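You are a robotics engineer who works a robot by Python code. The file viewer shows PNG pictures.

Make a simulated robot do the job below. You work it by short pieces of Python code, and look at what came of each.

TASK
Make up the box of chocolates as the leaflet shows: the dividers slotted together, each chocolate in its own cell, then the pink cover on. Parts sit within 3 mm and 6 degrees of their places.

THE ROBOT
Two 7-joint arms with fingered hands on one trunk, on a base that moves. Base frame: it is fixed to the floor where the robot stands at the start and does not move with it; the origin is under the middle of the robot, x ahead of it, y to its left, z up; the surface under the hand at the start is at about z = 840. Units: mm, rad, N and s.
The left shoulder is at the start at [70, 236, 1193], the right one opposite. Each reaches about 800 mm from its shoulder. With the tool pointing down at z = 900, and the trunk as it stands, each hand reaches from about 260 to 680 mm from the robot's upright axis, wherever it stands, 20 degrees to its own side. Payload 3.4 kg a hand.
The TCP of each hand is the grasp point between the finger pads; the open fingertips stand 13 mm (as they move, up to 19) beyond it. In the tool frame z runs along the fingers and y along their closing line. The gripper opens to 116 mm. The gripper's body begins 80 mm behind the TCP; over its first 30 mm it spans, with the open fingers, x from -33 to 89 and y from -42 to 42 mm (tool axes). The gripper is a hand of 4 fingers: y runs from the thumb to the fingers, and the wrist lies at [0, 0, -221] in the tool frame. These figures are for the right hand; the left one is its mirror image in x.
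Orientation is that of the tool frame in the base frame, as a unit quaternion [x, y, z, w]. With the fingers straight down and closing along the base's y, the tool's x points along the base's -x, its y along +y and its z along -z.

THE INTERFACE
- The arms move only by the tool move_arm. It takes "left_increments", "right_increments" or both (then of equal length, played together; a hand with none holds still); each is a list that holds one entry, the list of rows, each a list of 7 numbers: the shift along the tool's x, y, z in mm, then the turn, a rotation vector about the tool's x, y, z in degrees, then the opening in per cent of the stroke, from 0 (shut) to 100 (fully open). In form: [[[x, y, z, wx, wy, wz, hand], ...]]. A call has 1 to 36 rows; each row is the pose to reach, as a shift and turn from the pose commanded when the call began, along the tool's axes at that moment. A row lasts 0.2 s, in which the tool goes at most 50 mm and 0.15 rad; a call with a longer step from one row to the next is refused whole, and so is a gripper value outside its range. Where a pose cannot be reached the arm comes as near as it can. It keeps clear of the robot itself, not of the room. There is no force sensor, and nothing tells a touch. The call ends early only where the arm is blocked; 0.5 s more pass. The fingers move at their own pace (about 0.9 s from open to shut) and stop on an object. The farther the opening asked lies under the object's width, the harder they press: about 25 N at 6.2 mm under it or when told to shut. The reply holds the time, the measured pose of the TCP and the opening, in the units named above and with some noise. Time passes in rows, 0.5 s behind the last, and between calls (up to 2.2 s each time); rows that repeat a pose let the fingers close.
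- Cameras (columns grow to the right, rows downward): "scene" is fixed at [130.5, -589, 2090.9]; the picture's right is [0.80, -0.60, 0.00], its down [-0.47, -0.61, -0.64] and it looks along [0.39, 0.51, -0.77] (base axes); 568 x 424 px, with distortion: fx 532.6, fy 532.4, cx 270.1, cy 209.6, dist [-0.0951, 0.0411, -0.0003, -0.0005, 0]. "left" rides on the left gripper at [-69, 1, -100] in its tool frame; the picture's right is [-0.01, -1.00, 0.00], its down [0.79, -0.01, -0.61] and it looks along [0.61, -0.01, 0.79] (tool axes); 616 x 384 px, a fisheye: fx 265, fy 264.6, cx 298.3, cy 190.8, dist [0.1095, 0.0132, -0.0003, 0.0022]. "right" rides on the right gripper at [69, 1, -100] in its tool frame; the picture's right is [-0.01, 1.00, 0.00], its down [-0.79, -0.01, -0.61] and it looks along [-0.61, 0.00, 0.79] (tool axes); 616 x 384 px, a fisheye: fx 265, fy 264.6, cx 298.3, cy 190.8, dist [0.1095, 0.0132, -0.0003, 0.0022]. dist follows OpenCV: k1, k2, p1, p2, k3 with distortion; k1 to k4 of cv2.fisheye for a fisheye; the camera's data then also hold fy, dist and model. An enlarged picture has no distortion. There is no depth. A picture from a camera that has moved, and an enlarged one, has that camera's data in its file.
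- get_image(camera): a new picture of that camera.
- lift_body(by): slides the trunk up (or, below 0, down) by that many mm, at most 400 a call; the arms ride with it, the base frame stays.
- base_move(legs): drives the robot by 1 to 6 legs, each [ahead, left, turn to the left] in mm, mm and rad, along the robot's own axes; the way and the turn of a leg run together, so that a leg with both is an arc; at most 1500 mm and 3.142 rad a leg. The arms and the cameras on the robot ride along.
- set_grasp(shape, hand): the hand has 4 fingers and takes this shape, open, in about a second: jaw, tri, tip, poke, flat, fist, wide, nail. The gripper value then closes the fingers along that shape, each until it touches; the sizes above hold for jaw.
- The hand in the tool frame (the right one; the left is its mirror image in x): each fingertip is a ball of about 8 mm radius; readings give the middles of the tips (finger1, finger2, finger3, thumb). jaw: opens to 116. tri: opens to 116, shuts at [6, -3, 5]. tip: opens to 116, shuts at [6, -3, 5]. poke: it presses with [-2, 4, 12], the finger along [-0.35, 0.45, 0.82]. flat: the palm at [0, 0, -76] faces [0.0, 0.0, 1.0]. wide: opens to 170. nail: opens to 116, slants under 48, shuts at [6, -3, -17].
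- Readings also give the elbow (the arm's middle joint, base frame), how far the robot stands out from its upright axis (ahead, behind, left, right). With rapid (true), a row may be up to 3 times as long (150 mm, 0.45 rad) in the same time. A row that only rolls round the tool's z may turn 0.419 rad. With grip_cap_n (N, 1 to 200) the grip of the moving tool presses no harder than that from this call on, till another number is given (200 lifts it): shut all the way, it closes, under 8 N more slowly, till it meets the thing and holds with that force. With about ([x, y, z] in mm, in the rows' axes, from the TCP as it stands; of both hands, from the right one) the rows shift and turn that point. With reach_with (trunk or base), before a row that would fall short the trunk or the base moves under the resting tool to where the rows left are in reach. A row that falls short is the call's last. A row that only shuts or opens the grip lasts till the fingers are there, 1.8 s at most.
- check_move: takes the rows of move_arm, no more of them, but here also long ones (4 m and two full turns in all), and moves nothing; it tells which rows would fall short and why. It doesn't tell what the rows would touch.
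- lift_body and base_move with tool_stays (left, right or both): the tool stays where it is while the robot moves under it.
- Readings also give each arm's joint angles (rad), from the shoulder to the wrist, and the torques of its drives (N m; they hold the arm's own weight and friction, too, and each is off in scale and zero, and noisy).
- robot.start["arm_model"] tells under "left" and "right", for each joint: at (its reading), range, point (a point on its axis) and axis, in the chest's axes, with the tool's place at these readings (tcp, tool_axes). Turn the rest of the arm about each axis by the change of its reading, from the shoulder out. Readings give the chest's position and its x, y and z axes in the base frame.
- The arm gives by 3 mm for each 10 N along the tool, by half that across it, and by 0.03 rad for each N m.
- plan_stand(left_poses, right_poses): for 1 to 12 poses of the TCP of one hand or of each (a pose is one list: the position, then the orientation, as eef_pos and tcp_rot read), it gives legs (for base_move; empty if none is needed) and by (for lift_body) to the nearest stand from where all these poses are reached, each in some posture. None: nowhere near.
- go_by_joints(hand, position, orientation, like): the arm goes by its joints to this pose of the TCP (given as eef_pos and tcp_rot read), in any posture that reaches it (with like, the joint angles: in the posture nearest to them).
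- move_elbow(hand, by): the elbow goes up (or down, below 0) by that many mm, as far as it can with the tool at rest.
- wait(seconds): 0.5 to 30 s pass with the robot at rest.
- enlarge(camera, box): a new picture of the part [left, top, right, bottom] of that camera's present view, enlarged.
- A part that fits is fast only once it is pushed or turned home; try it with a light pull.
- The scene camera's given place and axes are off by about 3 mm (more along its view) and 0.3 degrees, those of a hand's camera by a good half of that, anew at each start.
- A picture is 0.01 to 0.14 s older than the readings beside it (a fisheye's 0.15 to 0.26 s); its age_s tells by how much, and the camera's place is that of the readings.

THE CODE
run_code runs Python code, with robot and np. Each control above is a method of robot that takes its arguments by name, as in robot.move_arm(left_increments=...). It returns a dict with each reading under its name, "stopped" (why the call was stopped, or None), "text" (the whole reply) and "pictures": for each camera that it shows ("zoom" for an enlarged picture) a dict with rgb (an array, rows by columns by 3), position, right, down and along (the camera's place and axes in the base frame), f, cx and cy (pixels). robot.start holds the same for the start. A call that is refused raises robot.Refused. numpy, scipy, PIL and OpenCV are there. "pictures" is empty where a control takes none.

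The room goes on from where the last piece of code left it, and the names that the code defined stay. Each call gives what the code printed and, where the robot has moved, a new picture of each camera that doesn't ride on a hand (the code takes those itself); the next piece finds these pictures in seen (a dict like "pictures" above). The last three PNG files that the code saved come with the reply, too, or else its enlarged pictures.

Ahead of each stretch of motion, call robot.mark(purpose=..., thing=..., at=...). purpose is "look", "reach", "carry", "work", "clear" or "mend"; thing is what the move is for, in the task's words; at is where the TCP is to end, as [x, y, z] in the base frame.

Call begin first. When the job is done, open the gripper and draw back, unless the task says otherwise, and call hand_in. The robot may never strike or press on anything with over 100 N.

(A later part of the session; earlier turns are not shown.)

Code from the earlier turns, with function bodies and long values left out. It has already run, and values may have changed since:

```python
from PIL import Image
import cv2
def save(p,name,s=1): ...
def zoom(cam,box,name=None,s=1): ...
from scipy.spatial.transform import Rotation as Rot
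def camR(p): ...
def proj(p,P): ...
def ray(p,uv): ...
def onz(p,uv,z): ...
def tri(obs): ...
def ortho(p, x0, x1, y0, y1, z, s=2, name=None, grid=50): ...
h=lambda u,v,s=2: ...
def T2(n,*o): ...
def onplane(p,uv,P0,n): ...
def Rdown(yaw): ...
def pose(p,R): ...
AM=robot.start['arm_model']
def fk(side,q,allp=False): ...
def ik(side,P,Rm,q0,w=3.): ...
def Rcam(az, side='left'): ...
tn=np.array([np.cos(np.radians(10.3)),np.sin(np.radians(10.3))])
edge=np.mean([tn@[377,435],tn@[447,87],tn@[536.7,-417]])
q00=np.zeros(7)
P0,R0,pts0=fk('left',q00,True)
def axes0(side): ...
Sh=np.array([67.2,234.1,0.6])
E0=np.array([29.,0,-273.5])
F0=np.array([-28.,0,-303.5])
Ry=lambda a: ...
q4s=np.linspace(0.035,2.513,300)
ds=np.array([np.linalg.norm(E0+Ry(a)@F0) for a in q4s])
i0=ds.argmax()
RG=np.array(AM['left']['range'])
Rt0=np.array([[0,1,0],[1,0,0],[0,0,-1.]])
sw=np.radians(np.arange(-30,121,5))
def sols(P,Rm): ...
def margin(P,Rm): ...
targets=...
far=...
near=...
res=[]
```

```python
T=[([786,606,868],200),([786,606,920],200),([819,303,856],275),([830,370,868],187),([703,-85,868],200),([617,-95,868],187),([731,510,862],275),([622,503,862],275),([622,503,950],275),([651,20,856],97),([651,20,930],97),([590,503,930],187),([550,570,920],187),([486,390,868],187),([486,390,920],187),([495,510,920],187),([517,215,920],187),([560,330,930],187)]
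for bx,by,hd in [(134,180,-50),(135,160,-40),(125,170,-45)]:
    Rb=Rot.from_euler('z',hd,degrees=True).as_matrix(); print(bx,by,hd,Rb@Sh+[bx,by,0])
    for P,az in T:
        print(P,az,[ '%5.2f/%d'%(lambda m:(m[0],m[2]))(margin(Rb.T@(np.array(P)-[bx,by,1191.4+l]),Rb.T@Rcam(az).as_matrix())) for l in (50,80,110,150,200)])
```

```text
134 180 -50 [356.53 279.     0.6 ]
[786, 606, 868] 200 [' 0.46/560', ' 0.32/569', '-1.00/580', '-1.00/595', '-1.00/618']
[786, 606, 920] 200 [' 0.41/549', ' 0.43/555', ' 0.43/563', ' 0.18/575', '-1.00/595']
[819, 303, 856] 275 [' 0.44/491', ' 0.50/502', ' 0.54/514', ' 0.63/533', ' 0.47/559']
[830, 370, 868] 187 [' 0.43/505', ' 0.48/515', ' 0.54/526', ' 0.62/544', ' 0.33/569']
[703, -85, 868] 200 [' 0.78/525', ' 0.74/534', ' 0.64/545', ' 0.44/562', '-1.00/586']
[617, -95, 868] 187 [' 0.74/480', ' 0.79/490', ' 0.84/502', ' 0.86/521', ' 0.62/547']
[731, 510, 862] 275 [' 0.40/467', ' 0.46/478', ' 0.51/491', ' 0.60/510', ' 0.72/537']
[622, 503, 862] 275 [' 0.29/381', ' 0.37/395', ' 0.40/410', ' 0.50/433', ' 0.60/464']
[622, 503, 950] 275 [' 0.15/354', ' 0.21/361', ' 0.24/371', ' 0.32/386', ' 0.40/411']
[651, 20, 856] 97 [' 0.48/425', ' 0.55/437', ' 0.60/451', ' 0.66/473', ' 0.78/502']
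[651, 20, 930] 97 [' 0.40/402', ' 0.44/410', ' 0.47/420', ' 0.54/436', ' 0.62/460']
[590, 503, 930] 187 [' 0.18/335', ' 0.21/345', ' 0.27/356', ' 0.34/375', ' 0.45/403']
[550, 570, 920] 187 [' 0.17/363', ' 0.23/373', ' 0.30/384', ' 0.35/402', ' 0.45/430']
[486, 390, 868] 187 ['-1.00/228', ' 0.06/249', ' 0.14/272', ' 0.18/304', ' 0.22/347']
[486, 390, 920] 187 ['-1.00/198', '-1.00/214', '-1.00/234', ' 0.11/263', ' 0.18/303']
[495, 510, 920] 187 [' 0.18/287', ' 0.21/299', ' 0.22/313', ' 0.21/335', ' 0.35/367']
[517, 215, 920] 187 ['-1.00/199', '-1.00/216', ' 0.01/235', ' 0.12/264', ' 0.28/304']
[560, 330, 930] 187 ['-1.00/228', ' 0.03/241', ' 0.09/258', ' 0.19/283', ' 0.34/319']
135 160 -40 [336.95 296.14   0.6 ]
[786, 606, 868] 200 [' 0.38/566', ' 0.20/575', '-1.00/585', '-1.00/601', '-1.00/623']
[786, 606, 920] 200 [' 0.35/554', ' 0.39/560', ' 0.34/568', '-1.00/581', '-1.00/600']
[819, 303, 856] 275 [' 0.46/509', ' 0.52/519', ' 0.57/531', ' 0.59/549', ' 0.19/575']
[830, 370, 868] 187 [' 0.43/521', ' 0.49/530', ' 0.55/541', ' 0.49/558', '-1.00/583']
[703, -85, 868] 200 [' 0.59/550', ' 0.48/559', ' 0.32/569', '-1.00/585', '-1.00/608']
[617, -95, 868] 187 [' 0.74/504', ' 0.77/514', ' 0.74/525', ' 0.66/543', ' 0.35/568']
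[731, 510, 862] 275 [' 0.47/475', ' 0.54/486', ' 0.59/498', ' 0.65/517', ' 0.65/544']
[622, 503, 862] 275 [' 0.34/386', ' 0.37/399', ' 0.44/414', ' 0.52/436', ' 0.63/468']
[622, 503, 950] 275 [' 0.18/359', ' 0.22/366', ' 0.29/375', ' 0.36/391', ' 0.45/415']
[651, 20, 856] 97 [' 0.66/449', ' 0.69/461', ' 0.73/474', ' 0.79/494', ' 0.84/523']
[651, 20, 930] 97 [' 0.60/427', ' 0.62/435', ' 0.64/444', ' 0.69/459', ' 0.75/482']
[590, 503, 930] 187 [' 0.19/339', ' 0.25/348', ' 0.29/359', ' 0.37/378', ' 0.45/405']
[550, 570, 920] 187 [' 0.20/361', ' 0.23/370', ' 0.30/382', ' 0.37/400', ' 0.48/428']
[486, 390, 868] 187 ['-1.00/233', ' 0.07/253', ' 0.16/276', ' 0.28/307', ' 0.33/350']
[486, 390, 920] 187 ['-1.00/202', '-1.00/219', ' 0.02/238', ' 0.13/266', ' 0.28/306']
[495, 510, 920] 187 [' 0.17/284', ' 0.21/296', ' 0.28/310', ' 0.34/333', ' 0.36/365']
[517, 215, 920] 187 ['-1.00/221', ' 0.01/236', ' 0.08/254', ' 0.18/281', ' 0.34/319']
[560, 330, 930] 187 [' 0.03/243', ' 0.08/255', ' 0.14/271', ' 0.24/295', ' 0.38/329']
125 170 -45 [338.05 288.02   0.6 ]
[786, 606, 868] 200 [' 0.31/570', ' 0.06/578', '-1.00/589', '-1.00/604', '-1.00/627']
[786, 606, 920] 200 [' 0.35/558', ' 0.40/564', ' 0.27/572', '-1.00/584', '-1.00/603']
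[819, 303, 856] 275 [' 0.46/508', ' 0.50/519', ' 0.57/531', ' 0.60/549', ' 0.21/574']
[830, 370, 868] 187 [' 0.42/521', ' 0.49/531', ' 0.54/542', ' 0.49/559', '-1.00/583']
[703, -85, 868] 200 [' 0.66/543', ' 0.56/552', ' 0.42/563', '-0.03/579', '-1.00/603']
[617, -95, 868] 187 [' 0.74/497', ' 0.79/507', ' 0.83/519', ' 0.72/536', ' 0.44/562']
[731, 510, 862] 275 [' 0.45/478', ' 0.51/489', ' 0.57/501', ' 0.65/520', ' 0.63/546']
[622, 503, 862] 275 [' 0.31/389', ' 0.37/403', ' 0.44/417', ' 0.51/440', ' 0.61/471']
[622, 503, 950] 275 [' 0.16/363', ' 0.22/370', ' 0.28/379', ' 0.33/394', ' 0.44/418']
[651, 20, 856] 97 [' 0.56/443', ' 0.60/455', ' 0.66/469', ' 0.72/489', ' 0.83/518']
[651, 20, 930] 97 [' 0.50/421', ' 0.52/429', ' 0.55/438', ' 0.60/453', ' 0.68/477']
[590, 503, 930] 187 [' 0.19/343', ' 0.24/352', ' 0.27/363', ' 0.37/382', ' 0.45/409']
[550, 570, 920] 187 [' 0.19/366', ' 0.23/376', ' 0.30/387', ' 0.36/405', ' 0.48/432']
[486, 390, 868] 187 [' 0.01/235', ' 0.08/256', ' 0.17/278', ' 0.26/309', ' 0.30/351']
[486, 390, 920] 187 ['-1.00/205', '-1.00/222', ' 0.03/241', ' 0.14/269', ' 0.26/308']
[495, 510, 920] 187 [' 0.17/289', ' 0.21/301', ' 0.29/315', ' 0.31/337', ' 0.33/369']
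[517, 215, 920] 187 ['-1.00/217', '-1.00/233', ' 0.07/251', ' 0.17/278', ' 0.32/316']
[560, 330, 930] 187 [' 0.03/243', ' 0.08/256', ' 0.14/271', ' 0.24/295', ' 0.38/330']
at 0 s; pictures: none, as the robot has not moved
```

```python
from scipy.spatial.transform import Slerp
from scipy.ndimage import gaussian_filter1d
np.set_printoptions(precision=1,suppress=True,linewidth=160)
last=dict(robot.start); CMD={}; OPEN={'left':100.,'right':100.}
def meas(side): return np.array(last[side+'_eef_pos'],float),Rot.from_quat(last[side+'_tcp_rot'])
def sync(*sides):
    for s in sides or ('left','right'): CMD[s]=meas(s)
sync()
def azof(R,side='left'):
    v=R.apply([-1,0,0] if side=='left' else [1,0,0]); return np.degrees(np.arctan2(v[1],v[0]))%360
def plan(side,wps,v=40.,vend=8.,vstart=12.,acc=12.,w=0.135,blend=20,n=None):
    # wps: (P,R,open); None keeps. returns list of absolute (P,R,open) rows
    P,R=CMD[side]; L=[(P,R,OPEN[side])]
    for p,r,o in wps: L.append((L[-1][0] if p is None else np.array(p,float),L[-1][1] if r is None else r,L[-1][2] if o is None else o))
    seg=[max(np.linalg.norm(b[0]-a[0]),(a[1].inv()*b[1]).magnitude()/w*v,1e-3) for a,b in zip(L,L[1:])]
    S=np.r_[0,np.cumsum(seg)]; tot=S[-1]; N=max(int(tot*2),4)+1; s=np.linspace(0,tot,N)
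    Pd=np.stack([np.interp(s,S,[l[0][k] for l in L]) for k in range(3)],1); Od=np.interp(s,S,[l[2] for l in L])
    if blend and len(L)>2:
        sg=blend/2/(tot/(N-1)); m=min(N-1,int(4*sg)+1)
        ext=np.r_[2*Pd[0]-Pd[m:0:-1],Pd,2*Pd[-1]-Pd[-2:-m-2:-1]]; Pd=gaussian_filter1d(ext,sg,axis=0,mode='nearest')[m:m+N]
        Pd[0]=L[0][0]; Pd[-1]=L[-1][0]
    sl=Slerp(S,Rot.concatenate([l[1] for l in L]))
    vv=np.minimum(v,np.minimum(np.sqrt(vstart**2+2*acc*s),np.sqrt(vend**2*.5+2*acc*.6*(tot-s))))
    t=np.r_[0,np.cumsum(np.diff(s)/((vv[1:]+vv[:-1])/2))]; k=n or max(1,int(np.ceil(t[-1])))
    ss=np.clip(np.interp(np.arange(1,k+1)/k*t[-1],t,s),0,tot)
    return [(np.array([np.interp(x,s,Pd[:,j]) for j in range(3)]),sl(x),float(np.interp(x,s,Od))) for x in ss]
def rel(side,rows):
    P,R=CMD[side]
    return [[*map(float,R.inv().apply(p-P)),*map(float,np.degrees((R.inv()*r).as_rotvec())),float(np.clip(o,0,100))] for p,r,o in rows]
def report(side='left'):
    P,R=meas(side); Pc,Rc=CMD[side]
    print(side,'t',last['time'],'P',P,'dP',P-Pc,'az %.1f'%azof(R,side),'dR',np.degrees((R*Rc.inv()).as_rotvec()).round(2).tolist(),'open',last[side+'_opening'],'q',np.round(last[side+'_joint angles'],2).tolist(),'elb',np.round(last[side+'_elbow']).tolist(),'chz',last['chest position'][2])
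def run(left=None,right=None,check=False,**kw):
    global last
    a={}
    if left: a['left_increments']=[rel('left',left)]
    if right: a['right_increments']=[rel('right',right)]
    if check: print(robot.check_move(**a)['text']); return
    r=robot.move_arm(**a,**kw); last=r
    if r['stopped']: print('STOPPED',r['stopped'])
    for s,rows in (('left',left),('right',right)):
        if rows:
            CMD[s]=(rows[-1][0],rows[-1][1]); OPEN[s]=rows[-1][2]; report(s)
    return r
BX,BY,HD=132,185,-50
Rb=Rot.from_euler('z',HD,degrees=True)
pre=lambda P:Rb.inv().apply(np.array(P,float)-[BX,BY,0])
PL=pre([625,470,960]); PR=pre([360,-70,960]); print(PL,PR)
rl=plan('left',[(PL-[0,0,80],Rcam(275-HD),20)]); rr=plan('right',[(PR-[0,0,80],Rcam(193-HD,'right'),100)]); n=max(len(rl),len(rr)); print(n)
rl=plan('left',[(PL-[0,0,80],Rcam(275-HD),20)],n=n); rr=plan('right',[(PR-[0,0,80],Rcam(193-HD,'right'),100)],n=n)
run(rl,rr,check=True)
```

```text
[ 98.6 560.9 960. ] [341.9  10.7 960. ]
12
every row is in reach
left fingertips at the last pose, as now bent (base frame): [[150.0, 603.0, 876.0], [119.0, 625.0, 876.0], [44.0, 517.0, 876.0], [75.0, 495.0, 876.0]]
right fingertips at the last pose, as now bent (base frame): [[274.0, 23.0, 876.0], [291.0, 57.0, 876.0], [409.0, -3.0, 876.0], [391.0, -37.0, 876.0]]
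at 0 s; pictures: scene
```

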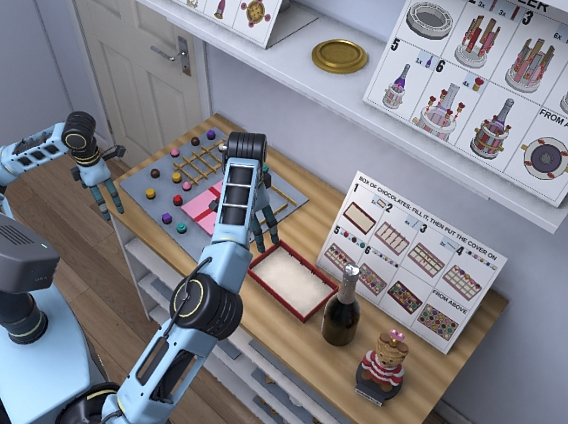

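```python
robot.mark(purpose='reach',thing='first short divider',at=[625,470,960])
last=robot.lift_body(by=80); print(last['text']); sync()
rl=plan('left',[(PL,Rcam(275-HD),20)],n=12); rr=plan('right',[(PR,Rcam(193-HD,'right'),100)],n=12)
r=run(rl,rr); print(r['text'])
```

```text
time: 1.6
left_eef_pos: [327.6, 375.8, 1156.8]
left_tcp_rot: [0.001, 1.0, 0.0, -0.001]
left_opening: 116.0
left_shape: jaw
left_fingertips: [[-18.4, 65.2, 5.4], [18.5, 65.3, 5.5], [19.3, -65.4, 4.5], [-19.1, -66.2, 5.9]]
left_joint angles: [-0.215, 1.415, 0.661, 2.224, 1.724, -2.016, 2.189]
left_joint torques: [4.47, 9.04, 4.53, -1.11, 0.17, -0.16, 0.12]
left_elbow: [88.0, 507.3, 1246.8]
right_eef_pos: [532.5, 11.2, 1257.7]
right_tcp_rot: [-0.001, 1.0, -0.002, -0.001]
right_opening: 115.9
right_shape: jaw
right_fingertips: [[19.1, 65.6, 5.1], [-18.5, 65.8, 5.3], [-18.9, -66.0, 4.2], [18.8, -66.2, 4.6]]
right_joint angles: [2.112, -0.087, -1.862, 0.73, -0.969, 1.761, 2.367]
right_joint torques: [14.17, 1.99, 3.59, -2.43, -0.05, 0.03, -0.04]
right_elbow: [309.0, -186.6, 1408.2]
trunk travel left (down, up): [-780.0, 160.0]
robot x, y, heading: [0.8, -3.0, 0.0]
stands out: [583.0, 263.0, 579.0, 291.0]
chest position: [2.8, 2.6, 1274.8]
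chest axes: [[1.0, 0.0, -0.0026], [0.0, 1.0, -0.0017], [0.0026, 0.0017, 1.0]]
left t 5.3 P [ 96.8 560.1 961.3] dP [-1.8 -0.8  1.3] az 325.1 dR [0.18, 0.18, 0.09] open 22.2 q [-1.0, 0.38, 1.27, 2.11, 1.08, -1.78, 0.34] elb [-126.0, 362.0, 1136.0] chz 1273.6
right t 5.3 P [338.3  11.1 960.1] dP [-3.6  0.4  0.1] az 243.1 dR [0.38, -0.17, 0.09] open 115.9 q [1.83, 0.18, -2.08, 1.94, -1.49, 1.05, 2.15] elb [335.0, -260.0, 1331.0] chz 1273.6
time: 5.3
left_eef_pos: [96.8, 560.1, 961.3]
left_tcp_rot: [0.3, 0.954, 0.001, -0.002]
left_opening: 22.2
left_shape: jaw
left_fingertips: [[-18.3, 18.9, 5.0], [18.5, 18.6, 5.6], [19.0, -18.5, 5.4], [-18.7, -19.7, 5.9]]
left_joint angles: [-1.002, 0.375, 1.271, 2.112, 1.077, -1.777, 0.335]
left_joint torques: [-4.88, 4.19, 4.62, 2.13, 0.16, -0.13, 0.07]
left_elbow: [-125.8, 362.1, 1135.8]
right_eef_pos: [338.3, 11.1, 960.1]
right_tcp_rot: [-0.523, 0.852, 0.002, 0.003]
right_opening: 115.9
right_shape: jaw
right_fingertips: [[19.1, 65.6, 5.1], [-18.5, 65.8, 5.3], [-18.9, -66.0, 4.2], [18.8, -66.2, 4.6]]
right_joint angles: [1.827, 0.175, -2.079, 1.941, -1.489, 1.049, 2.152]
right_joint torques: [11.32, 1.26, 4.81, 0.25, -0.07, 0.05, 0.02]
right_elbow: [334.6, -260.5, 1331.4]
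left joints allow a turn about the tool's z of: [3.316, -2.793]
right joints allow a turn about the tool's z of: [0.873, -5.061]
trunk travel left (down, up): [-780.0, 160.0]
robot x, y, heading: [0.8, -3.0, 0.0]
stands out: [420.0, 263.0, 623.0, 324.0]
chest position: [2.7, 1.9, 1273.6]
chest axes: [[1.0, 0.0, -0.001], [0.0, 1.0, -0.0015], [0.001, 0.0015, 1.0]]
at 5 s; pictures: scene
```

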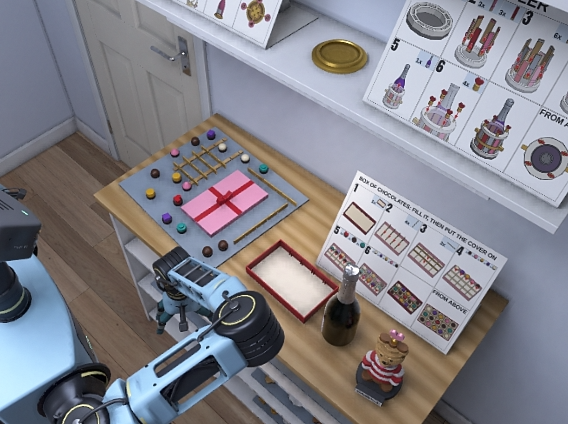

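```python
def tiles(cam,x0,y0,x1,y1,w,hh,ov=.8):
    nx=max(1,int(np.ceil((x1-x0-w)/(w*ov)))+1); ny=max(1,int(np.ceil((y1-y0-hh)/(hh*ov)))+1)
    return [zoom(cam,[float(x),float(y),float(x+w),float(y+hh)]) for y in np.linspace(y0,y1-hh,ny) for x in np.linspace(x0,x1-w,nx)]
def mosaic(ts,x0,x1,y0,y1,z,s=2,name=None,grid=50):
    xs=x1-(np.arange(int((x1-x0)*s))+.5)/s; ys=y1-(np.arange(int((y1-y0)*s))+.5)/s
    X,Y=np.meshgrid(xs,ys,indexing='ij'); P=np.stack([X,Y,np.full_like(X,z)],-1)
    out=np.zeros(X.shape+(3,),np.uint8); best=np.zeros(X.shape)
    for p in ts:
        uv=proj(p,P).astype(np.float32); H,W=p['rgb'].shape[:2]
        m=np.minimum(np.minimum(uv[...,0],W-1-uv[...,0]),np.minimum(uv[...,1],H-1-uv[...,1]))
        im=cv2.remap(np.ascontiguousarray(p['rgb']),uv[...,0],uv[...,1],cv2.INTER_CUBIC); k=m>best; out[k]=im[k]; best[k]=m[k]
    if grid:
        im=out.copy()
        for x in np.arange(np.ceil(x0/grid)*grid,x1,grid):
            v=int(round((x1-x)*s-.5)); cv2.line(im,(0,v),(im.shape[1],v),(0,255,255),1)
        for y in np.arange(np.ceil(y0/grid)*grid,y1,grid):
            u=int(round((y1-y)*s-.5)); cv2.line(im,(u,0),(u,im.shape[0]),(0,255,255),1)
        out=cv2.addWeighted(im,.3,out,.7,0)
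        for x in np.arange(np.ceil(x0/grid)*grid,x1,grid): cv2.putText(out,'%d'%x,(2,int((x1-x)*s)-2),0,.4,(0,0,255),1)
        for y in np.arange(np.ceil(y0/grid)*grid,y1,grid): cv2.putText(out,'%d'%y,(int((y1-y)*s)+2,12),0,.4,(0,0,255),1)
    if name: Image.fromarray(out).save(name)
    return out
ST=tiles('scene',115,115,345,330,94,70); print(len(ST))
mosaic(ST,430,900,140,680,872,2.4,'a.png')
zt=zoom('scene',[200,130,315,215],'b.png',2)
zc=zoom('scene',[175,160,275,245],'c.png',2)
```

```text
12
at 5 s; pictures: a.png, b.png, c.png
```

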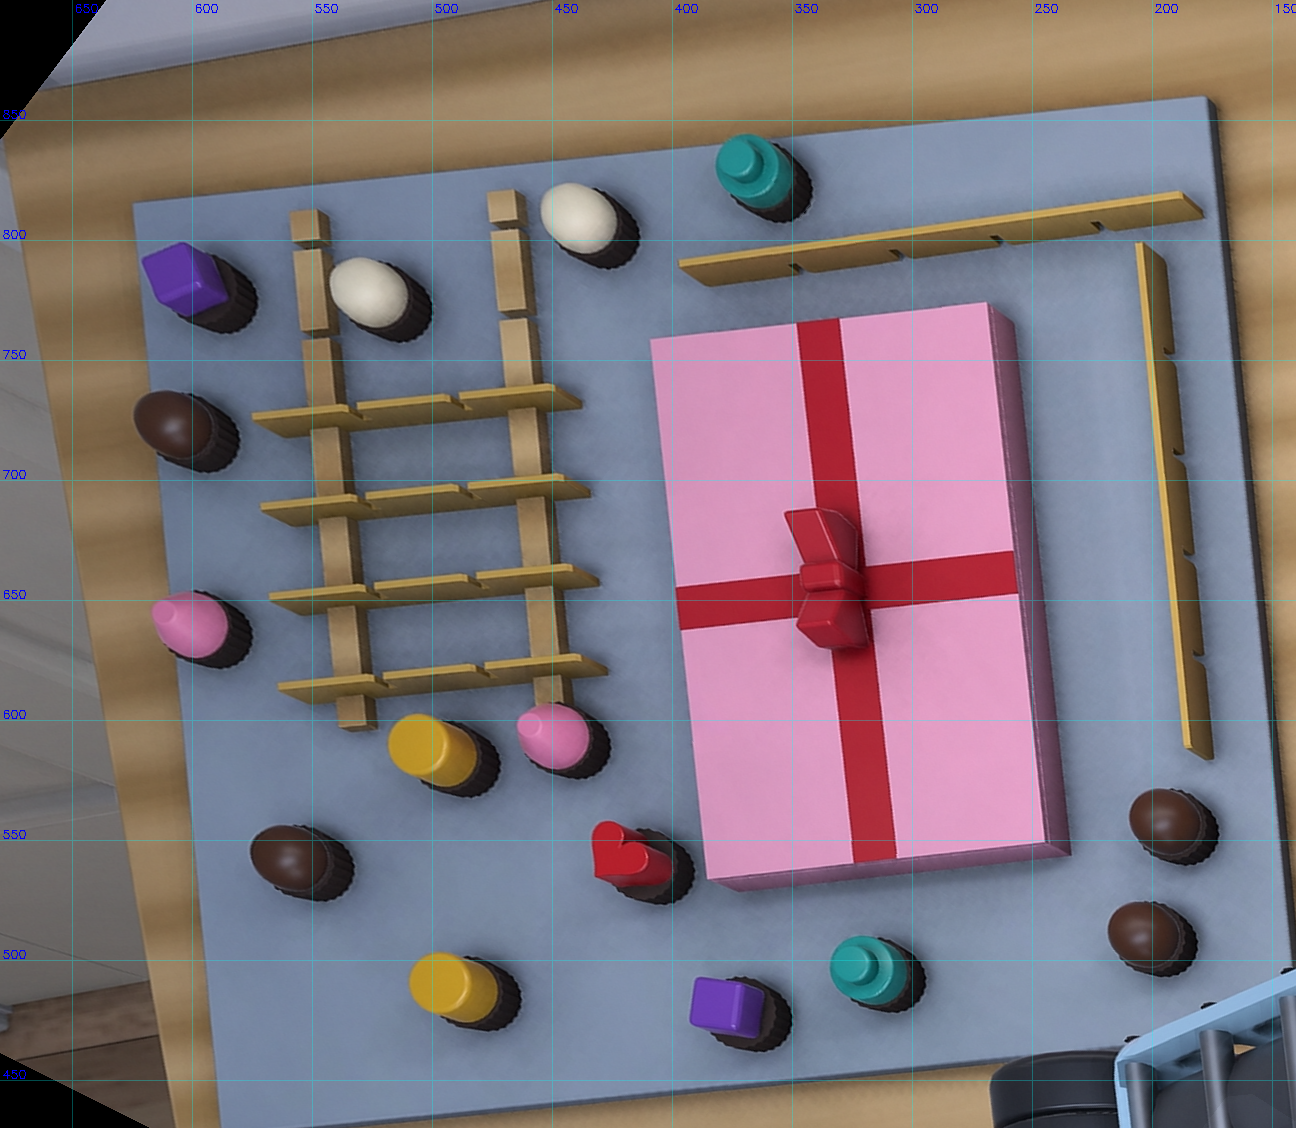

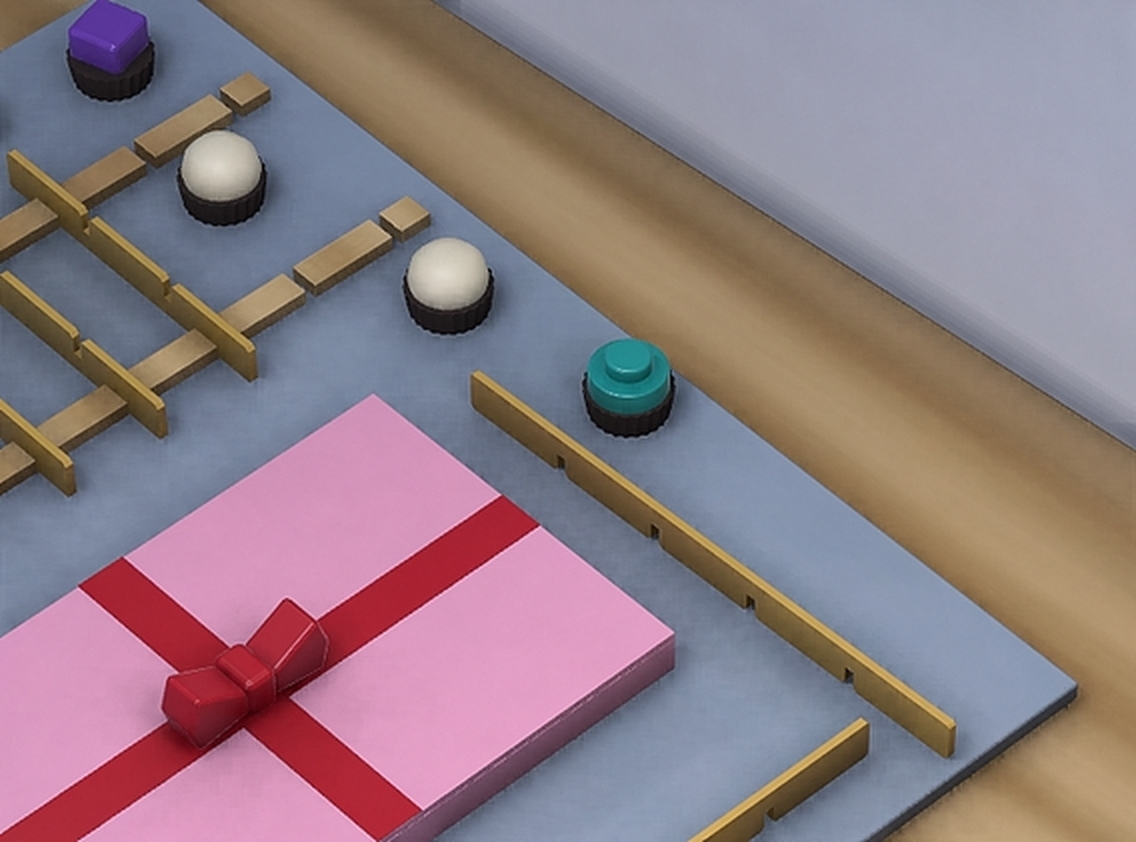

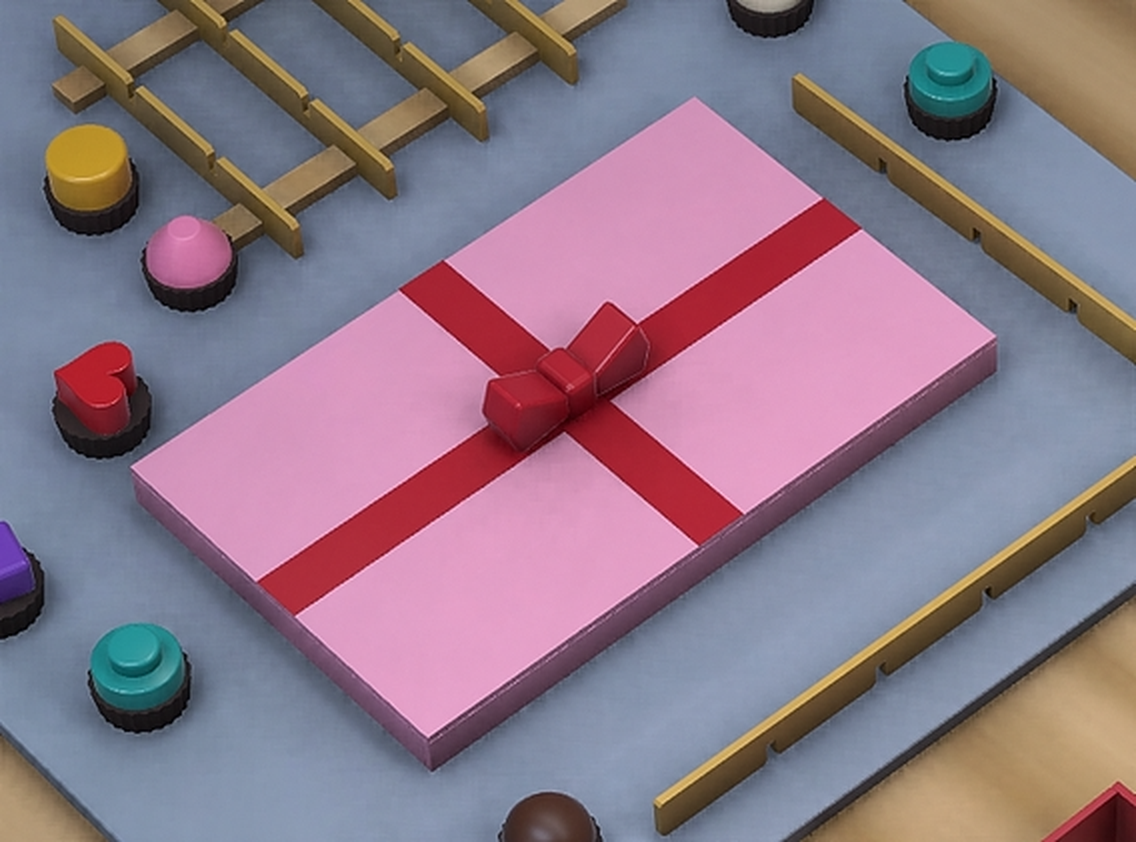

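```python
th=np.radians(HD); s_,c_=np.sin(th)/th,(1-np.cos(th))/th
al=np.linalg.solve([[s_,-c_],[c_,s_]],[131,187]); print(al)
last=robot.base_move(legs=[[float(al[0]),float(al[1]),float(th)]]); print(last['text']); sync()
pl1=robot.get_image(camera='left')['pictures']['left']; save(pl1,'a.png',2)
pr1=robot.get_image(camera='right')['pictures']['right']; save(pr1,'b.png',2)
```

```text
[ 41.  232.1]
time: 8.1
left_eef_pos: [628.6, 463.7, 962.6]
left_tcp_rot: [0.681, 0.732, 0.001, -0.002]
left_opening: 22.2
left_shape: jaw
left_fingertips: [[-18.3, 18.9, 5.0], [18.5, 18.6, 5.6], [19.0, -18.5, 5.4], [-18.7, -19.7, 5.9]]
left_joint angles: [-1.002, 0.374, 1.271, 2.114, 1.077, -1.778, 0.335]
left_joint torques: [-3.84, 5.09, 3.99, 1.88, 0.14, -0.02, 0.03]
left_elbow: [330.2, 516.0, 1133.6]
right_eef_pos: [356.2, -70.4, 960.1]
right_tcp_rot: [-0.106, 0.994, 0.0, 0.004]
right_opening: 115.9
right_shape: jaw
right_fingertips: [[19.1, 65.6, 5.1], [-18.5, 65.8, 5.3], [-18.9, -66.0, 4.2], [18.8, -66.2, 4.6]]
right_joint angles: [1.827, 0.176, -2.079, 1.943, -1.491, 1.047, 2.152]
right_joint torques: [10.44, 0.62, 5.14, -0.82, 0.0, 0.02, -0.05]
right_elbow: [143.9, -240.0, 1328.7]
trunk travel left (down, up): [-780.0, 160.0]
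robot x, y, heading: [133.0, 189.0, -0.886]
stands out: [419.0, 263.0, 622.0, 325.0]
chest position: [135.6, 186.6, 1273.9]
chest axes: [[0.6305, -0.7762, -0.0008], [0.7762, 0.6305, -0.0011], [0.0014, 0.0001, 1.0]]
at 8 s; pictures: scene, a.png, b.png
```

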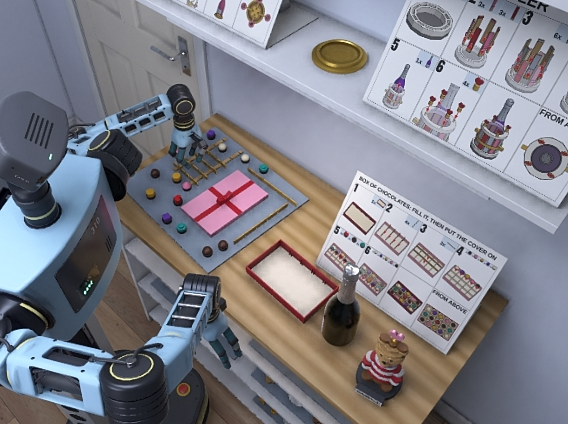

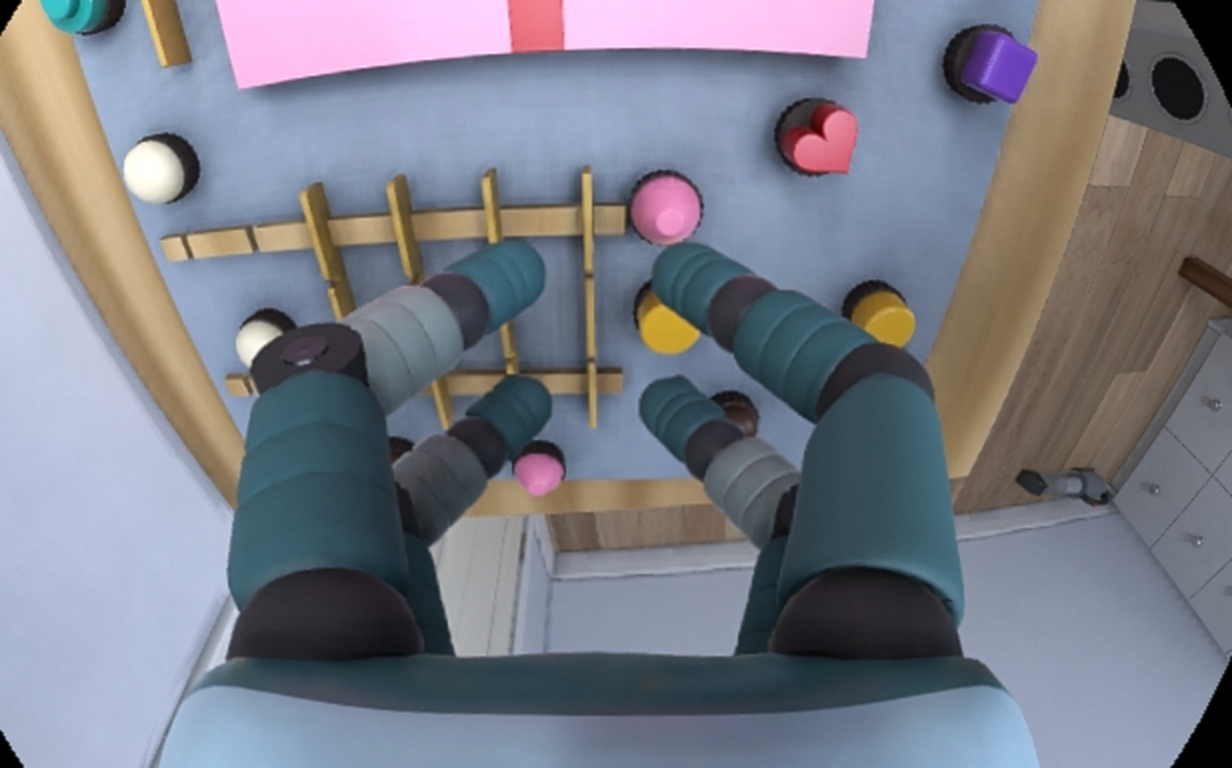

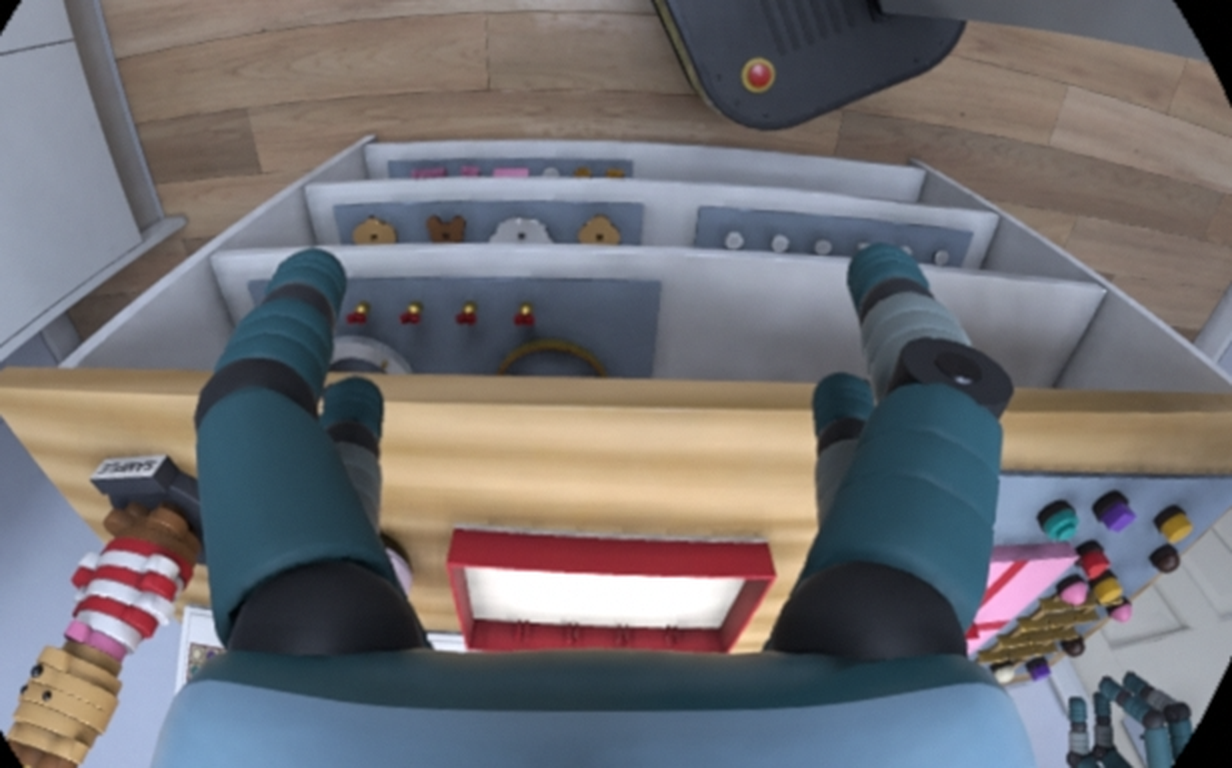

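```python
def toolcam(p,side='left'):
    P,R=meas(side); q=dict(p); q['position']=R.inv().apply(p['position']-P)
    for k in ('right','down','along'): q[k]=R.inv().apply(p[k])
    return q
tc=toolcam(pl1); print(tc['position'],np.round(camR(tc),4).tolist())
def planeview(ts,O,U,V,u0,u1,v0,v1,s,name=None,grid=10):
    us=u0+(np.arange(int((u1-u0)*s))+.5)/s; vs=v0+(np.arange(int((v1-v0)*s))+.5)/s
    P=np.array(O,float)+us[None,:,None]*np.array(U,float)+vs[:,None,None]*np.array(V,float)
    out=np.zeros(P.shape,np.uint8); best=np.zeros(P.shape[:2])
    for p in ts:
        uv=proj(p,P).astype(np.float32); H,W=p['rgb'].shape[:2]
        m=np.minimum(np.minimum(uv[...,0],W-1-uv[...,0]),np.minimum(uv[...,1],H-1-uv[...,1]))*p['f']**2
        im=cv2.remap(np.ascontiguousarray(p['rgb']),uv[...,0],uv[...,1],cv2.INTER_CUBIC); k=m>best; out[k]=im[k]; best[k]=m[k]
    if grid:
        im=out.copy()
        for u in np.arange(np.ceil(u0/grid)*grid,u1,grid): a=int(round((u-u0)*s-.5)); cv2.line(im,(a,0),(a,im.shape[0]),(0,255,255),1)
        for v in np.arange(np.ceil(v0/grid)*grid,v1,grid): a=int(round((v-v0)*s-.5)); cv2.line(im,(0,a),(im.shape[1],a),(0,255,255),1)
        out=cv2.addWeighted(im,.3,out,.7,0)
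        for u in np.arange(np.ceil(u0/grid)*grid,u1,grid): cv2.putText(out,'%d'%u,(int((u-u0)*s)+2,12),0,.4,(255,0,0),1)
        for v in np.arange(np.ceil(v0/grid)*grid,v1,grid): cv2.putText(out,'%d'%v,(2,int((v-v0)*s)-2),0,.4,(255,0,0),1)
    if name: Image.fromarray(out).save(name)
    return out
planeview([tc],[-19,0,0],[0,1,0],[0,0,1],-90,90,-90,25,6,'a.png')
L1=tiles('left',50,0,540,260,110,110); print(len(L1))
mosaic(L1,460,860,370,650,866,3.2,'b.png')
zh=zoom('scene',[155,105,225,175],'c.png',2)
```

```text
[-67.5  -0.1 -99.7] [[-0.0096, -1.0, 0.0028], [0.7953, -0.0093, -0.6061], [0.6061, -0.0036, 0.7954]]
18
at 8 s; pictures: a.png, b.png, c.png
```

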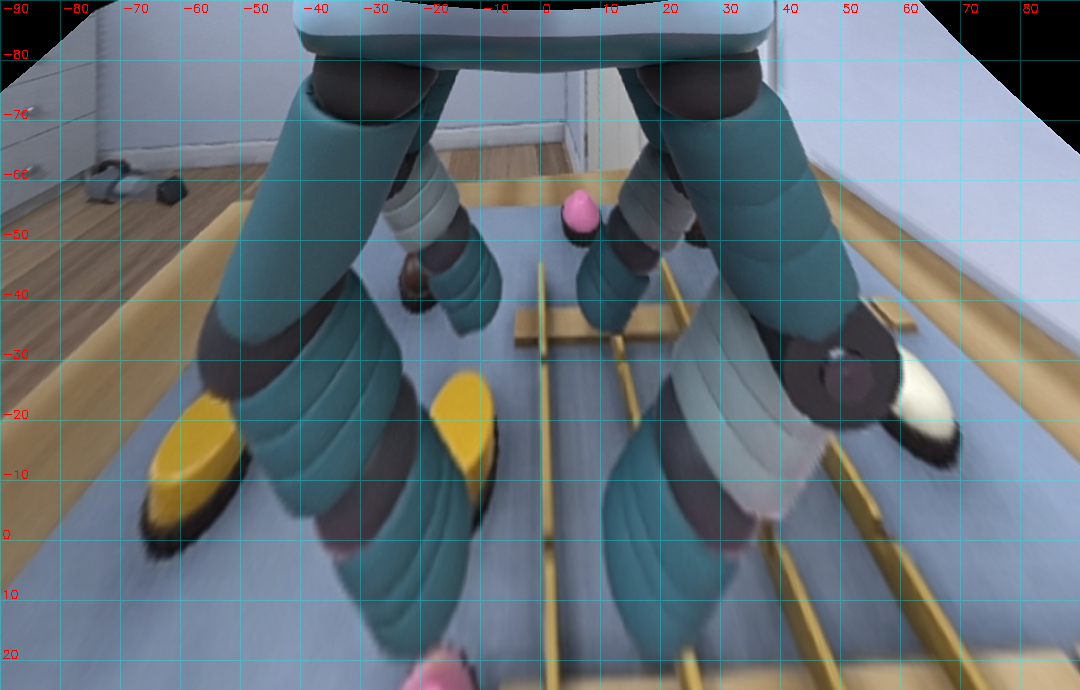

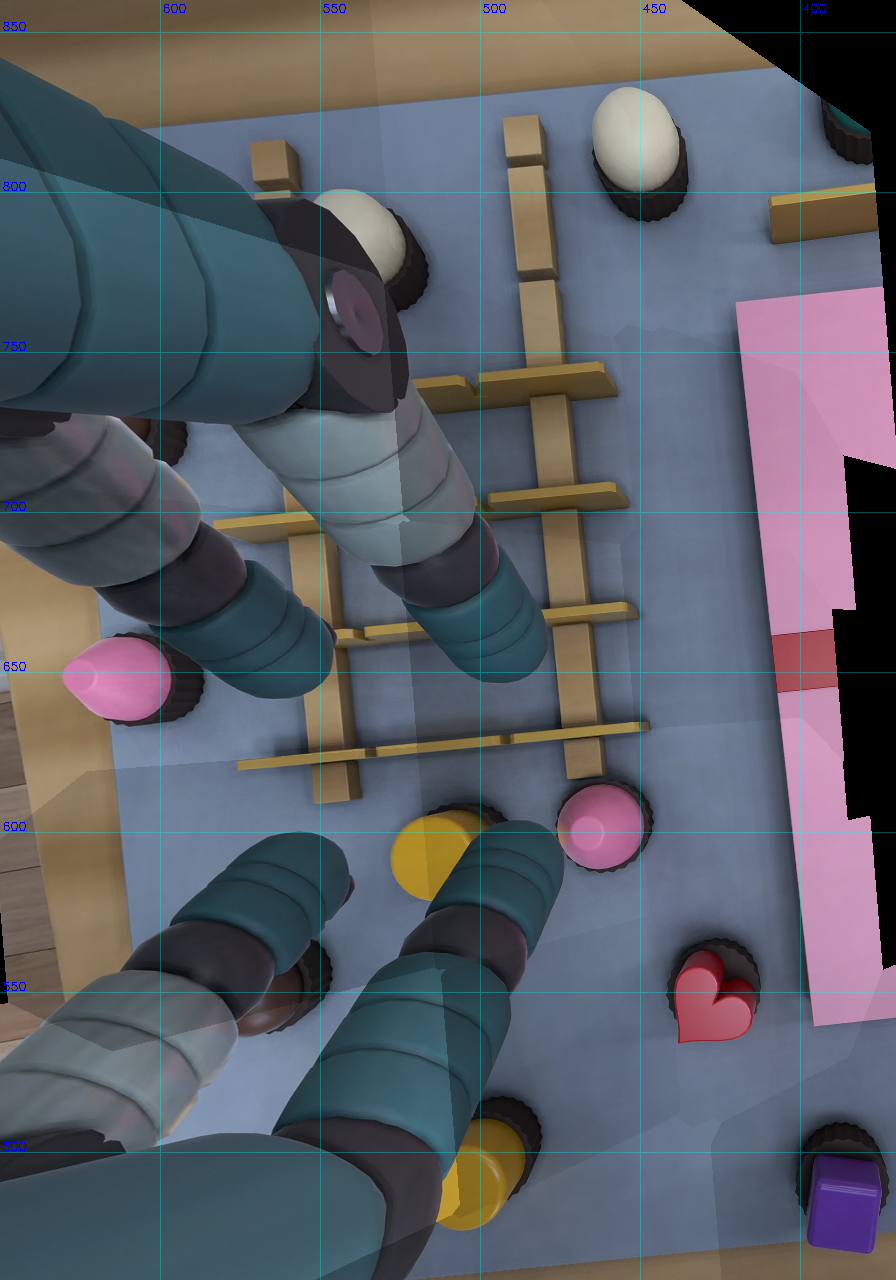

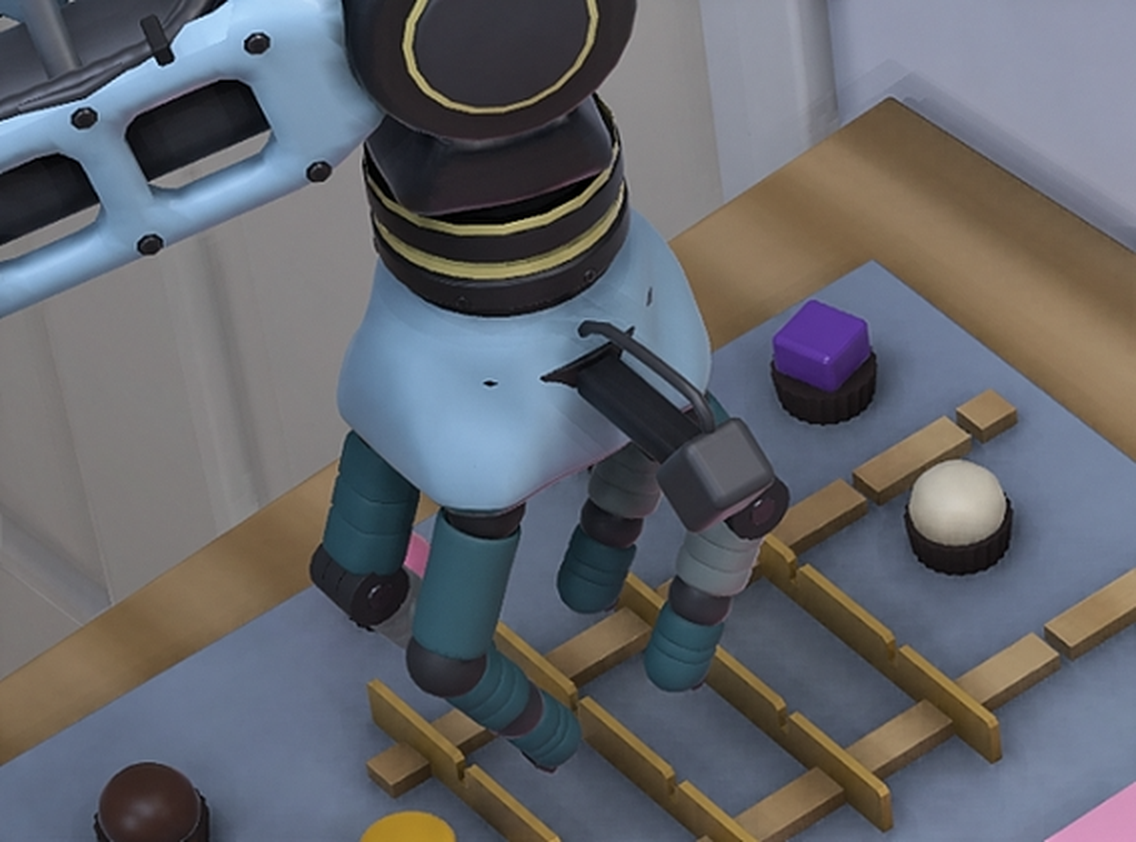

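```python
M1=(meas('left'),pl1,L1)
robot.mark(purpose='reach',thing='short divider',at=[663,517,862])
run(plan('left',[([663.4,517,892],Rcam(275.4),14)]))
def look(box=(150,0,450,280),w=100,cam='left'):
    p=robot.get_image(camera=cam)['pictures'][cam]
    return dict(pose=meas(cam),p=p,ts=tiles(cam,*box,w,w) if box else [],cmd=CMD[cam])
V2=look(); save(V2['p'],'a.png',2)
tc=toolcam(V2['p']); print(tc['position'],np.round(camR(tc),4).tolist())
mosaic(V2['ts'],600,740,430,600,862,6,'b.png',10)
mosaic(L1,600,740,430,600,862,6,'c.png',10)
```

```text
left t 9.5 P [665.  518.8 890.2] dP [ 1.6  1.8 -1.8] az 275.7 dR [-0.18, 0.32, 0.28] open 15.3 q [-0.91, 0.45, 1.17, 1.74, 0.98, -1.6, 0.15] elb [357.0, 511.0, 1118.0] chz 1272.9
[ -67.6   -1.1 -101.6] [[-0.0076, -1.0, 0.0018], [0.796, -0.0071, -0.6053], [0.6053, -0.0032, 0.796]]
at 10 s; pictures: scene, a.png, b.png, c.png
```

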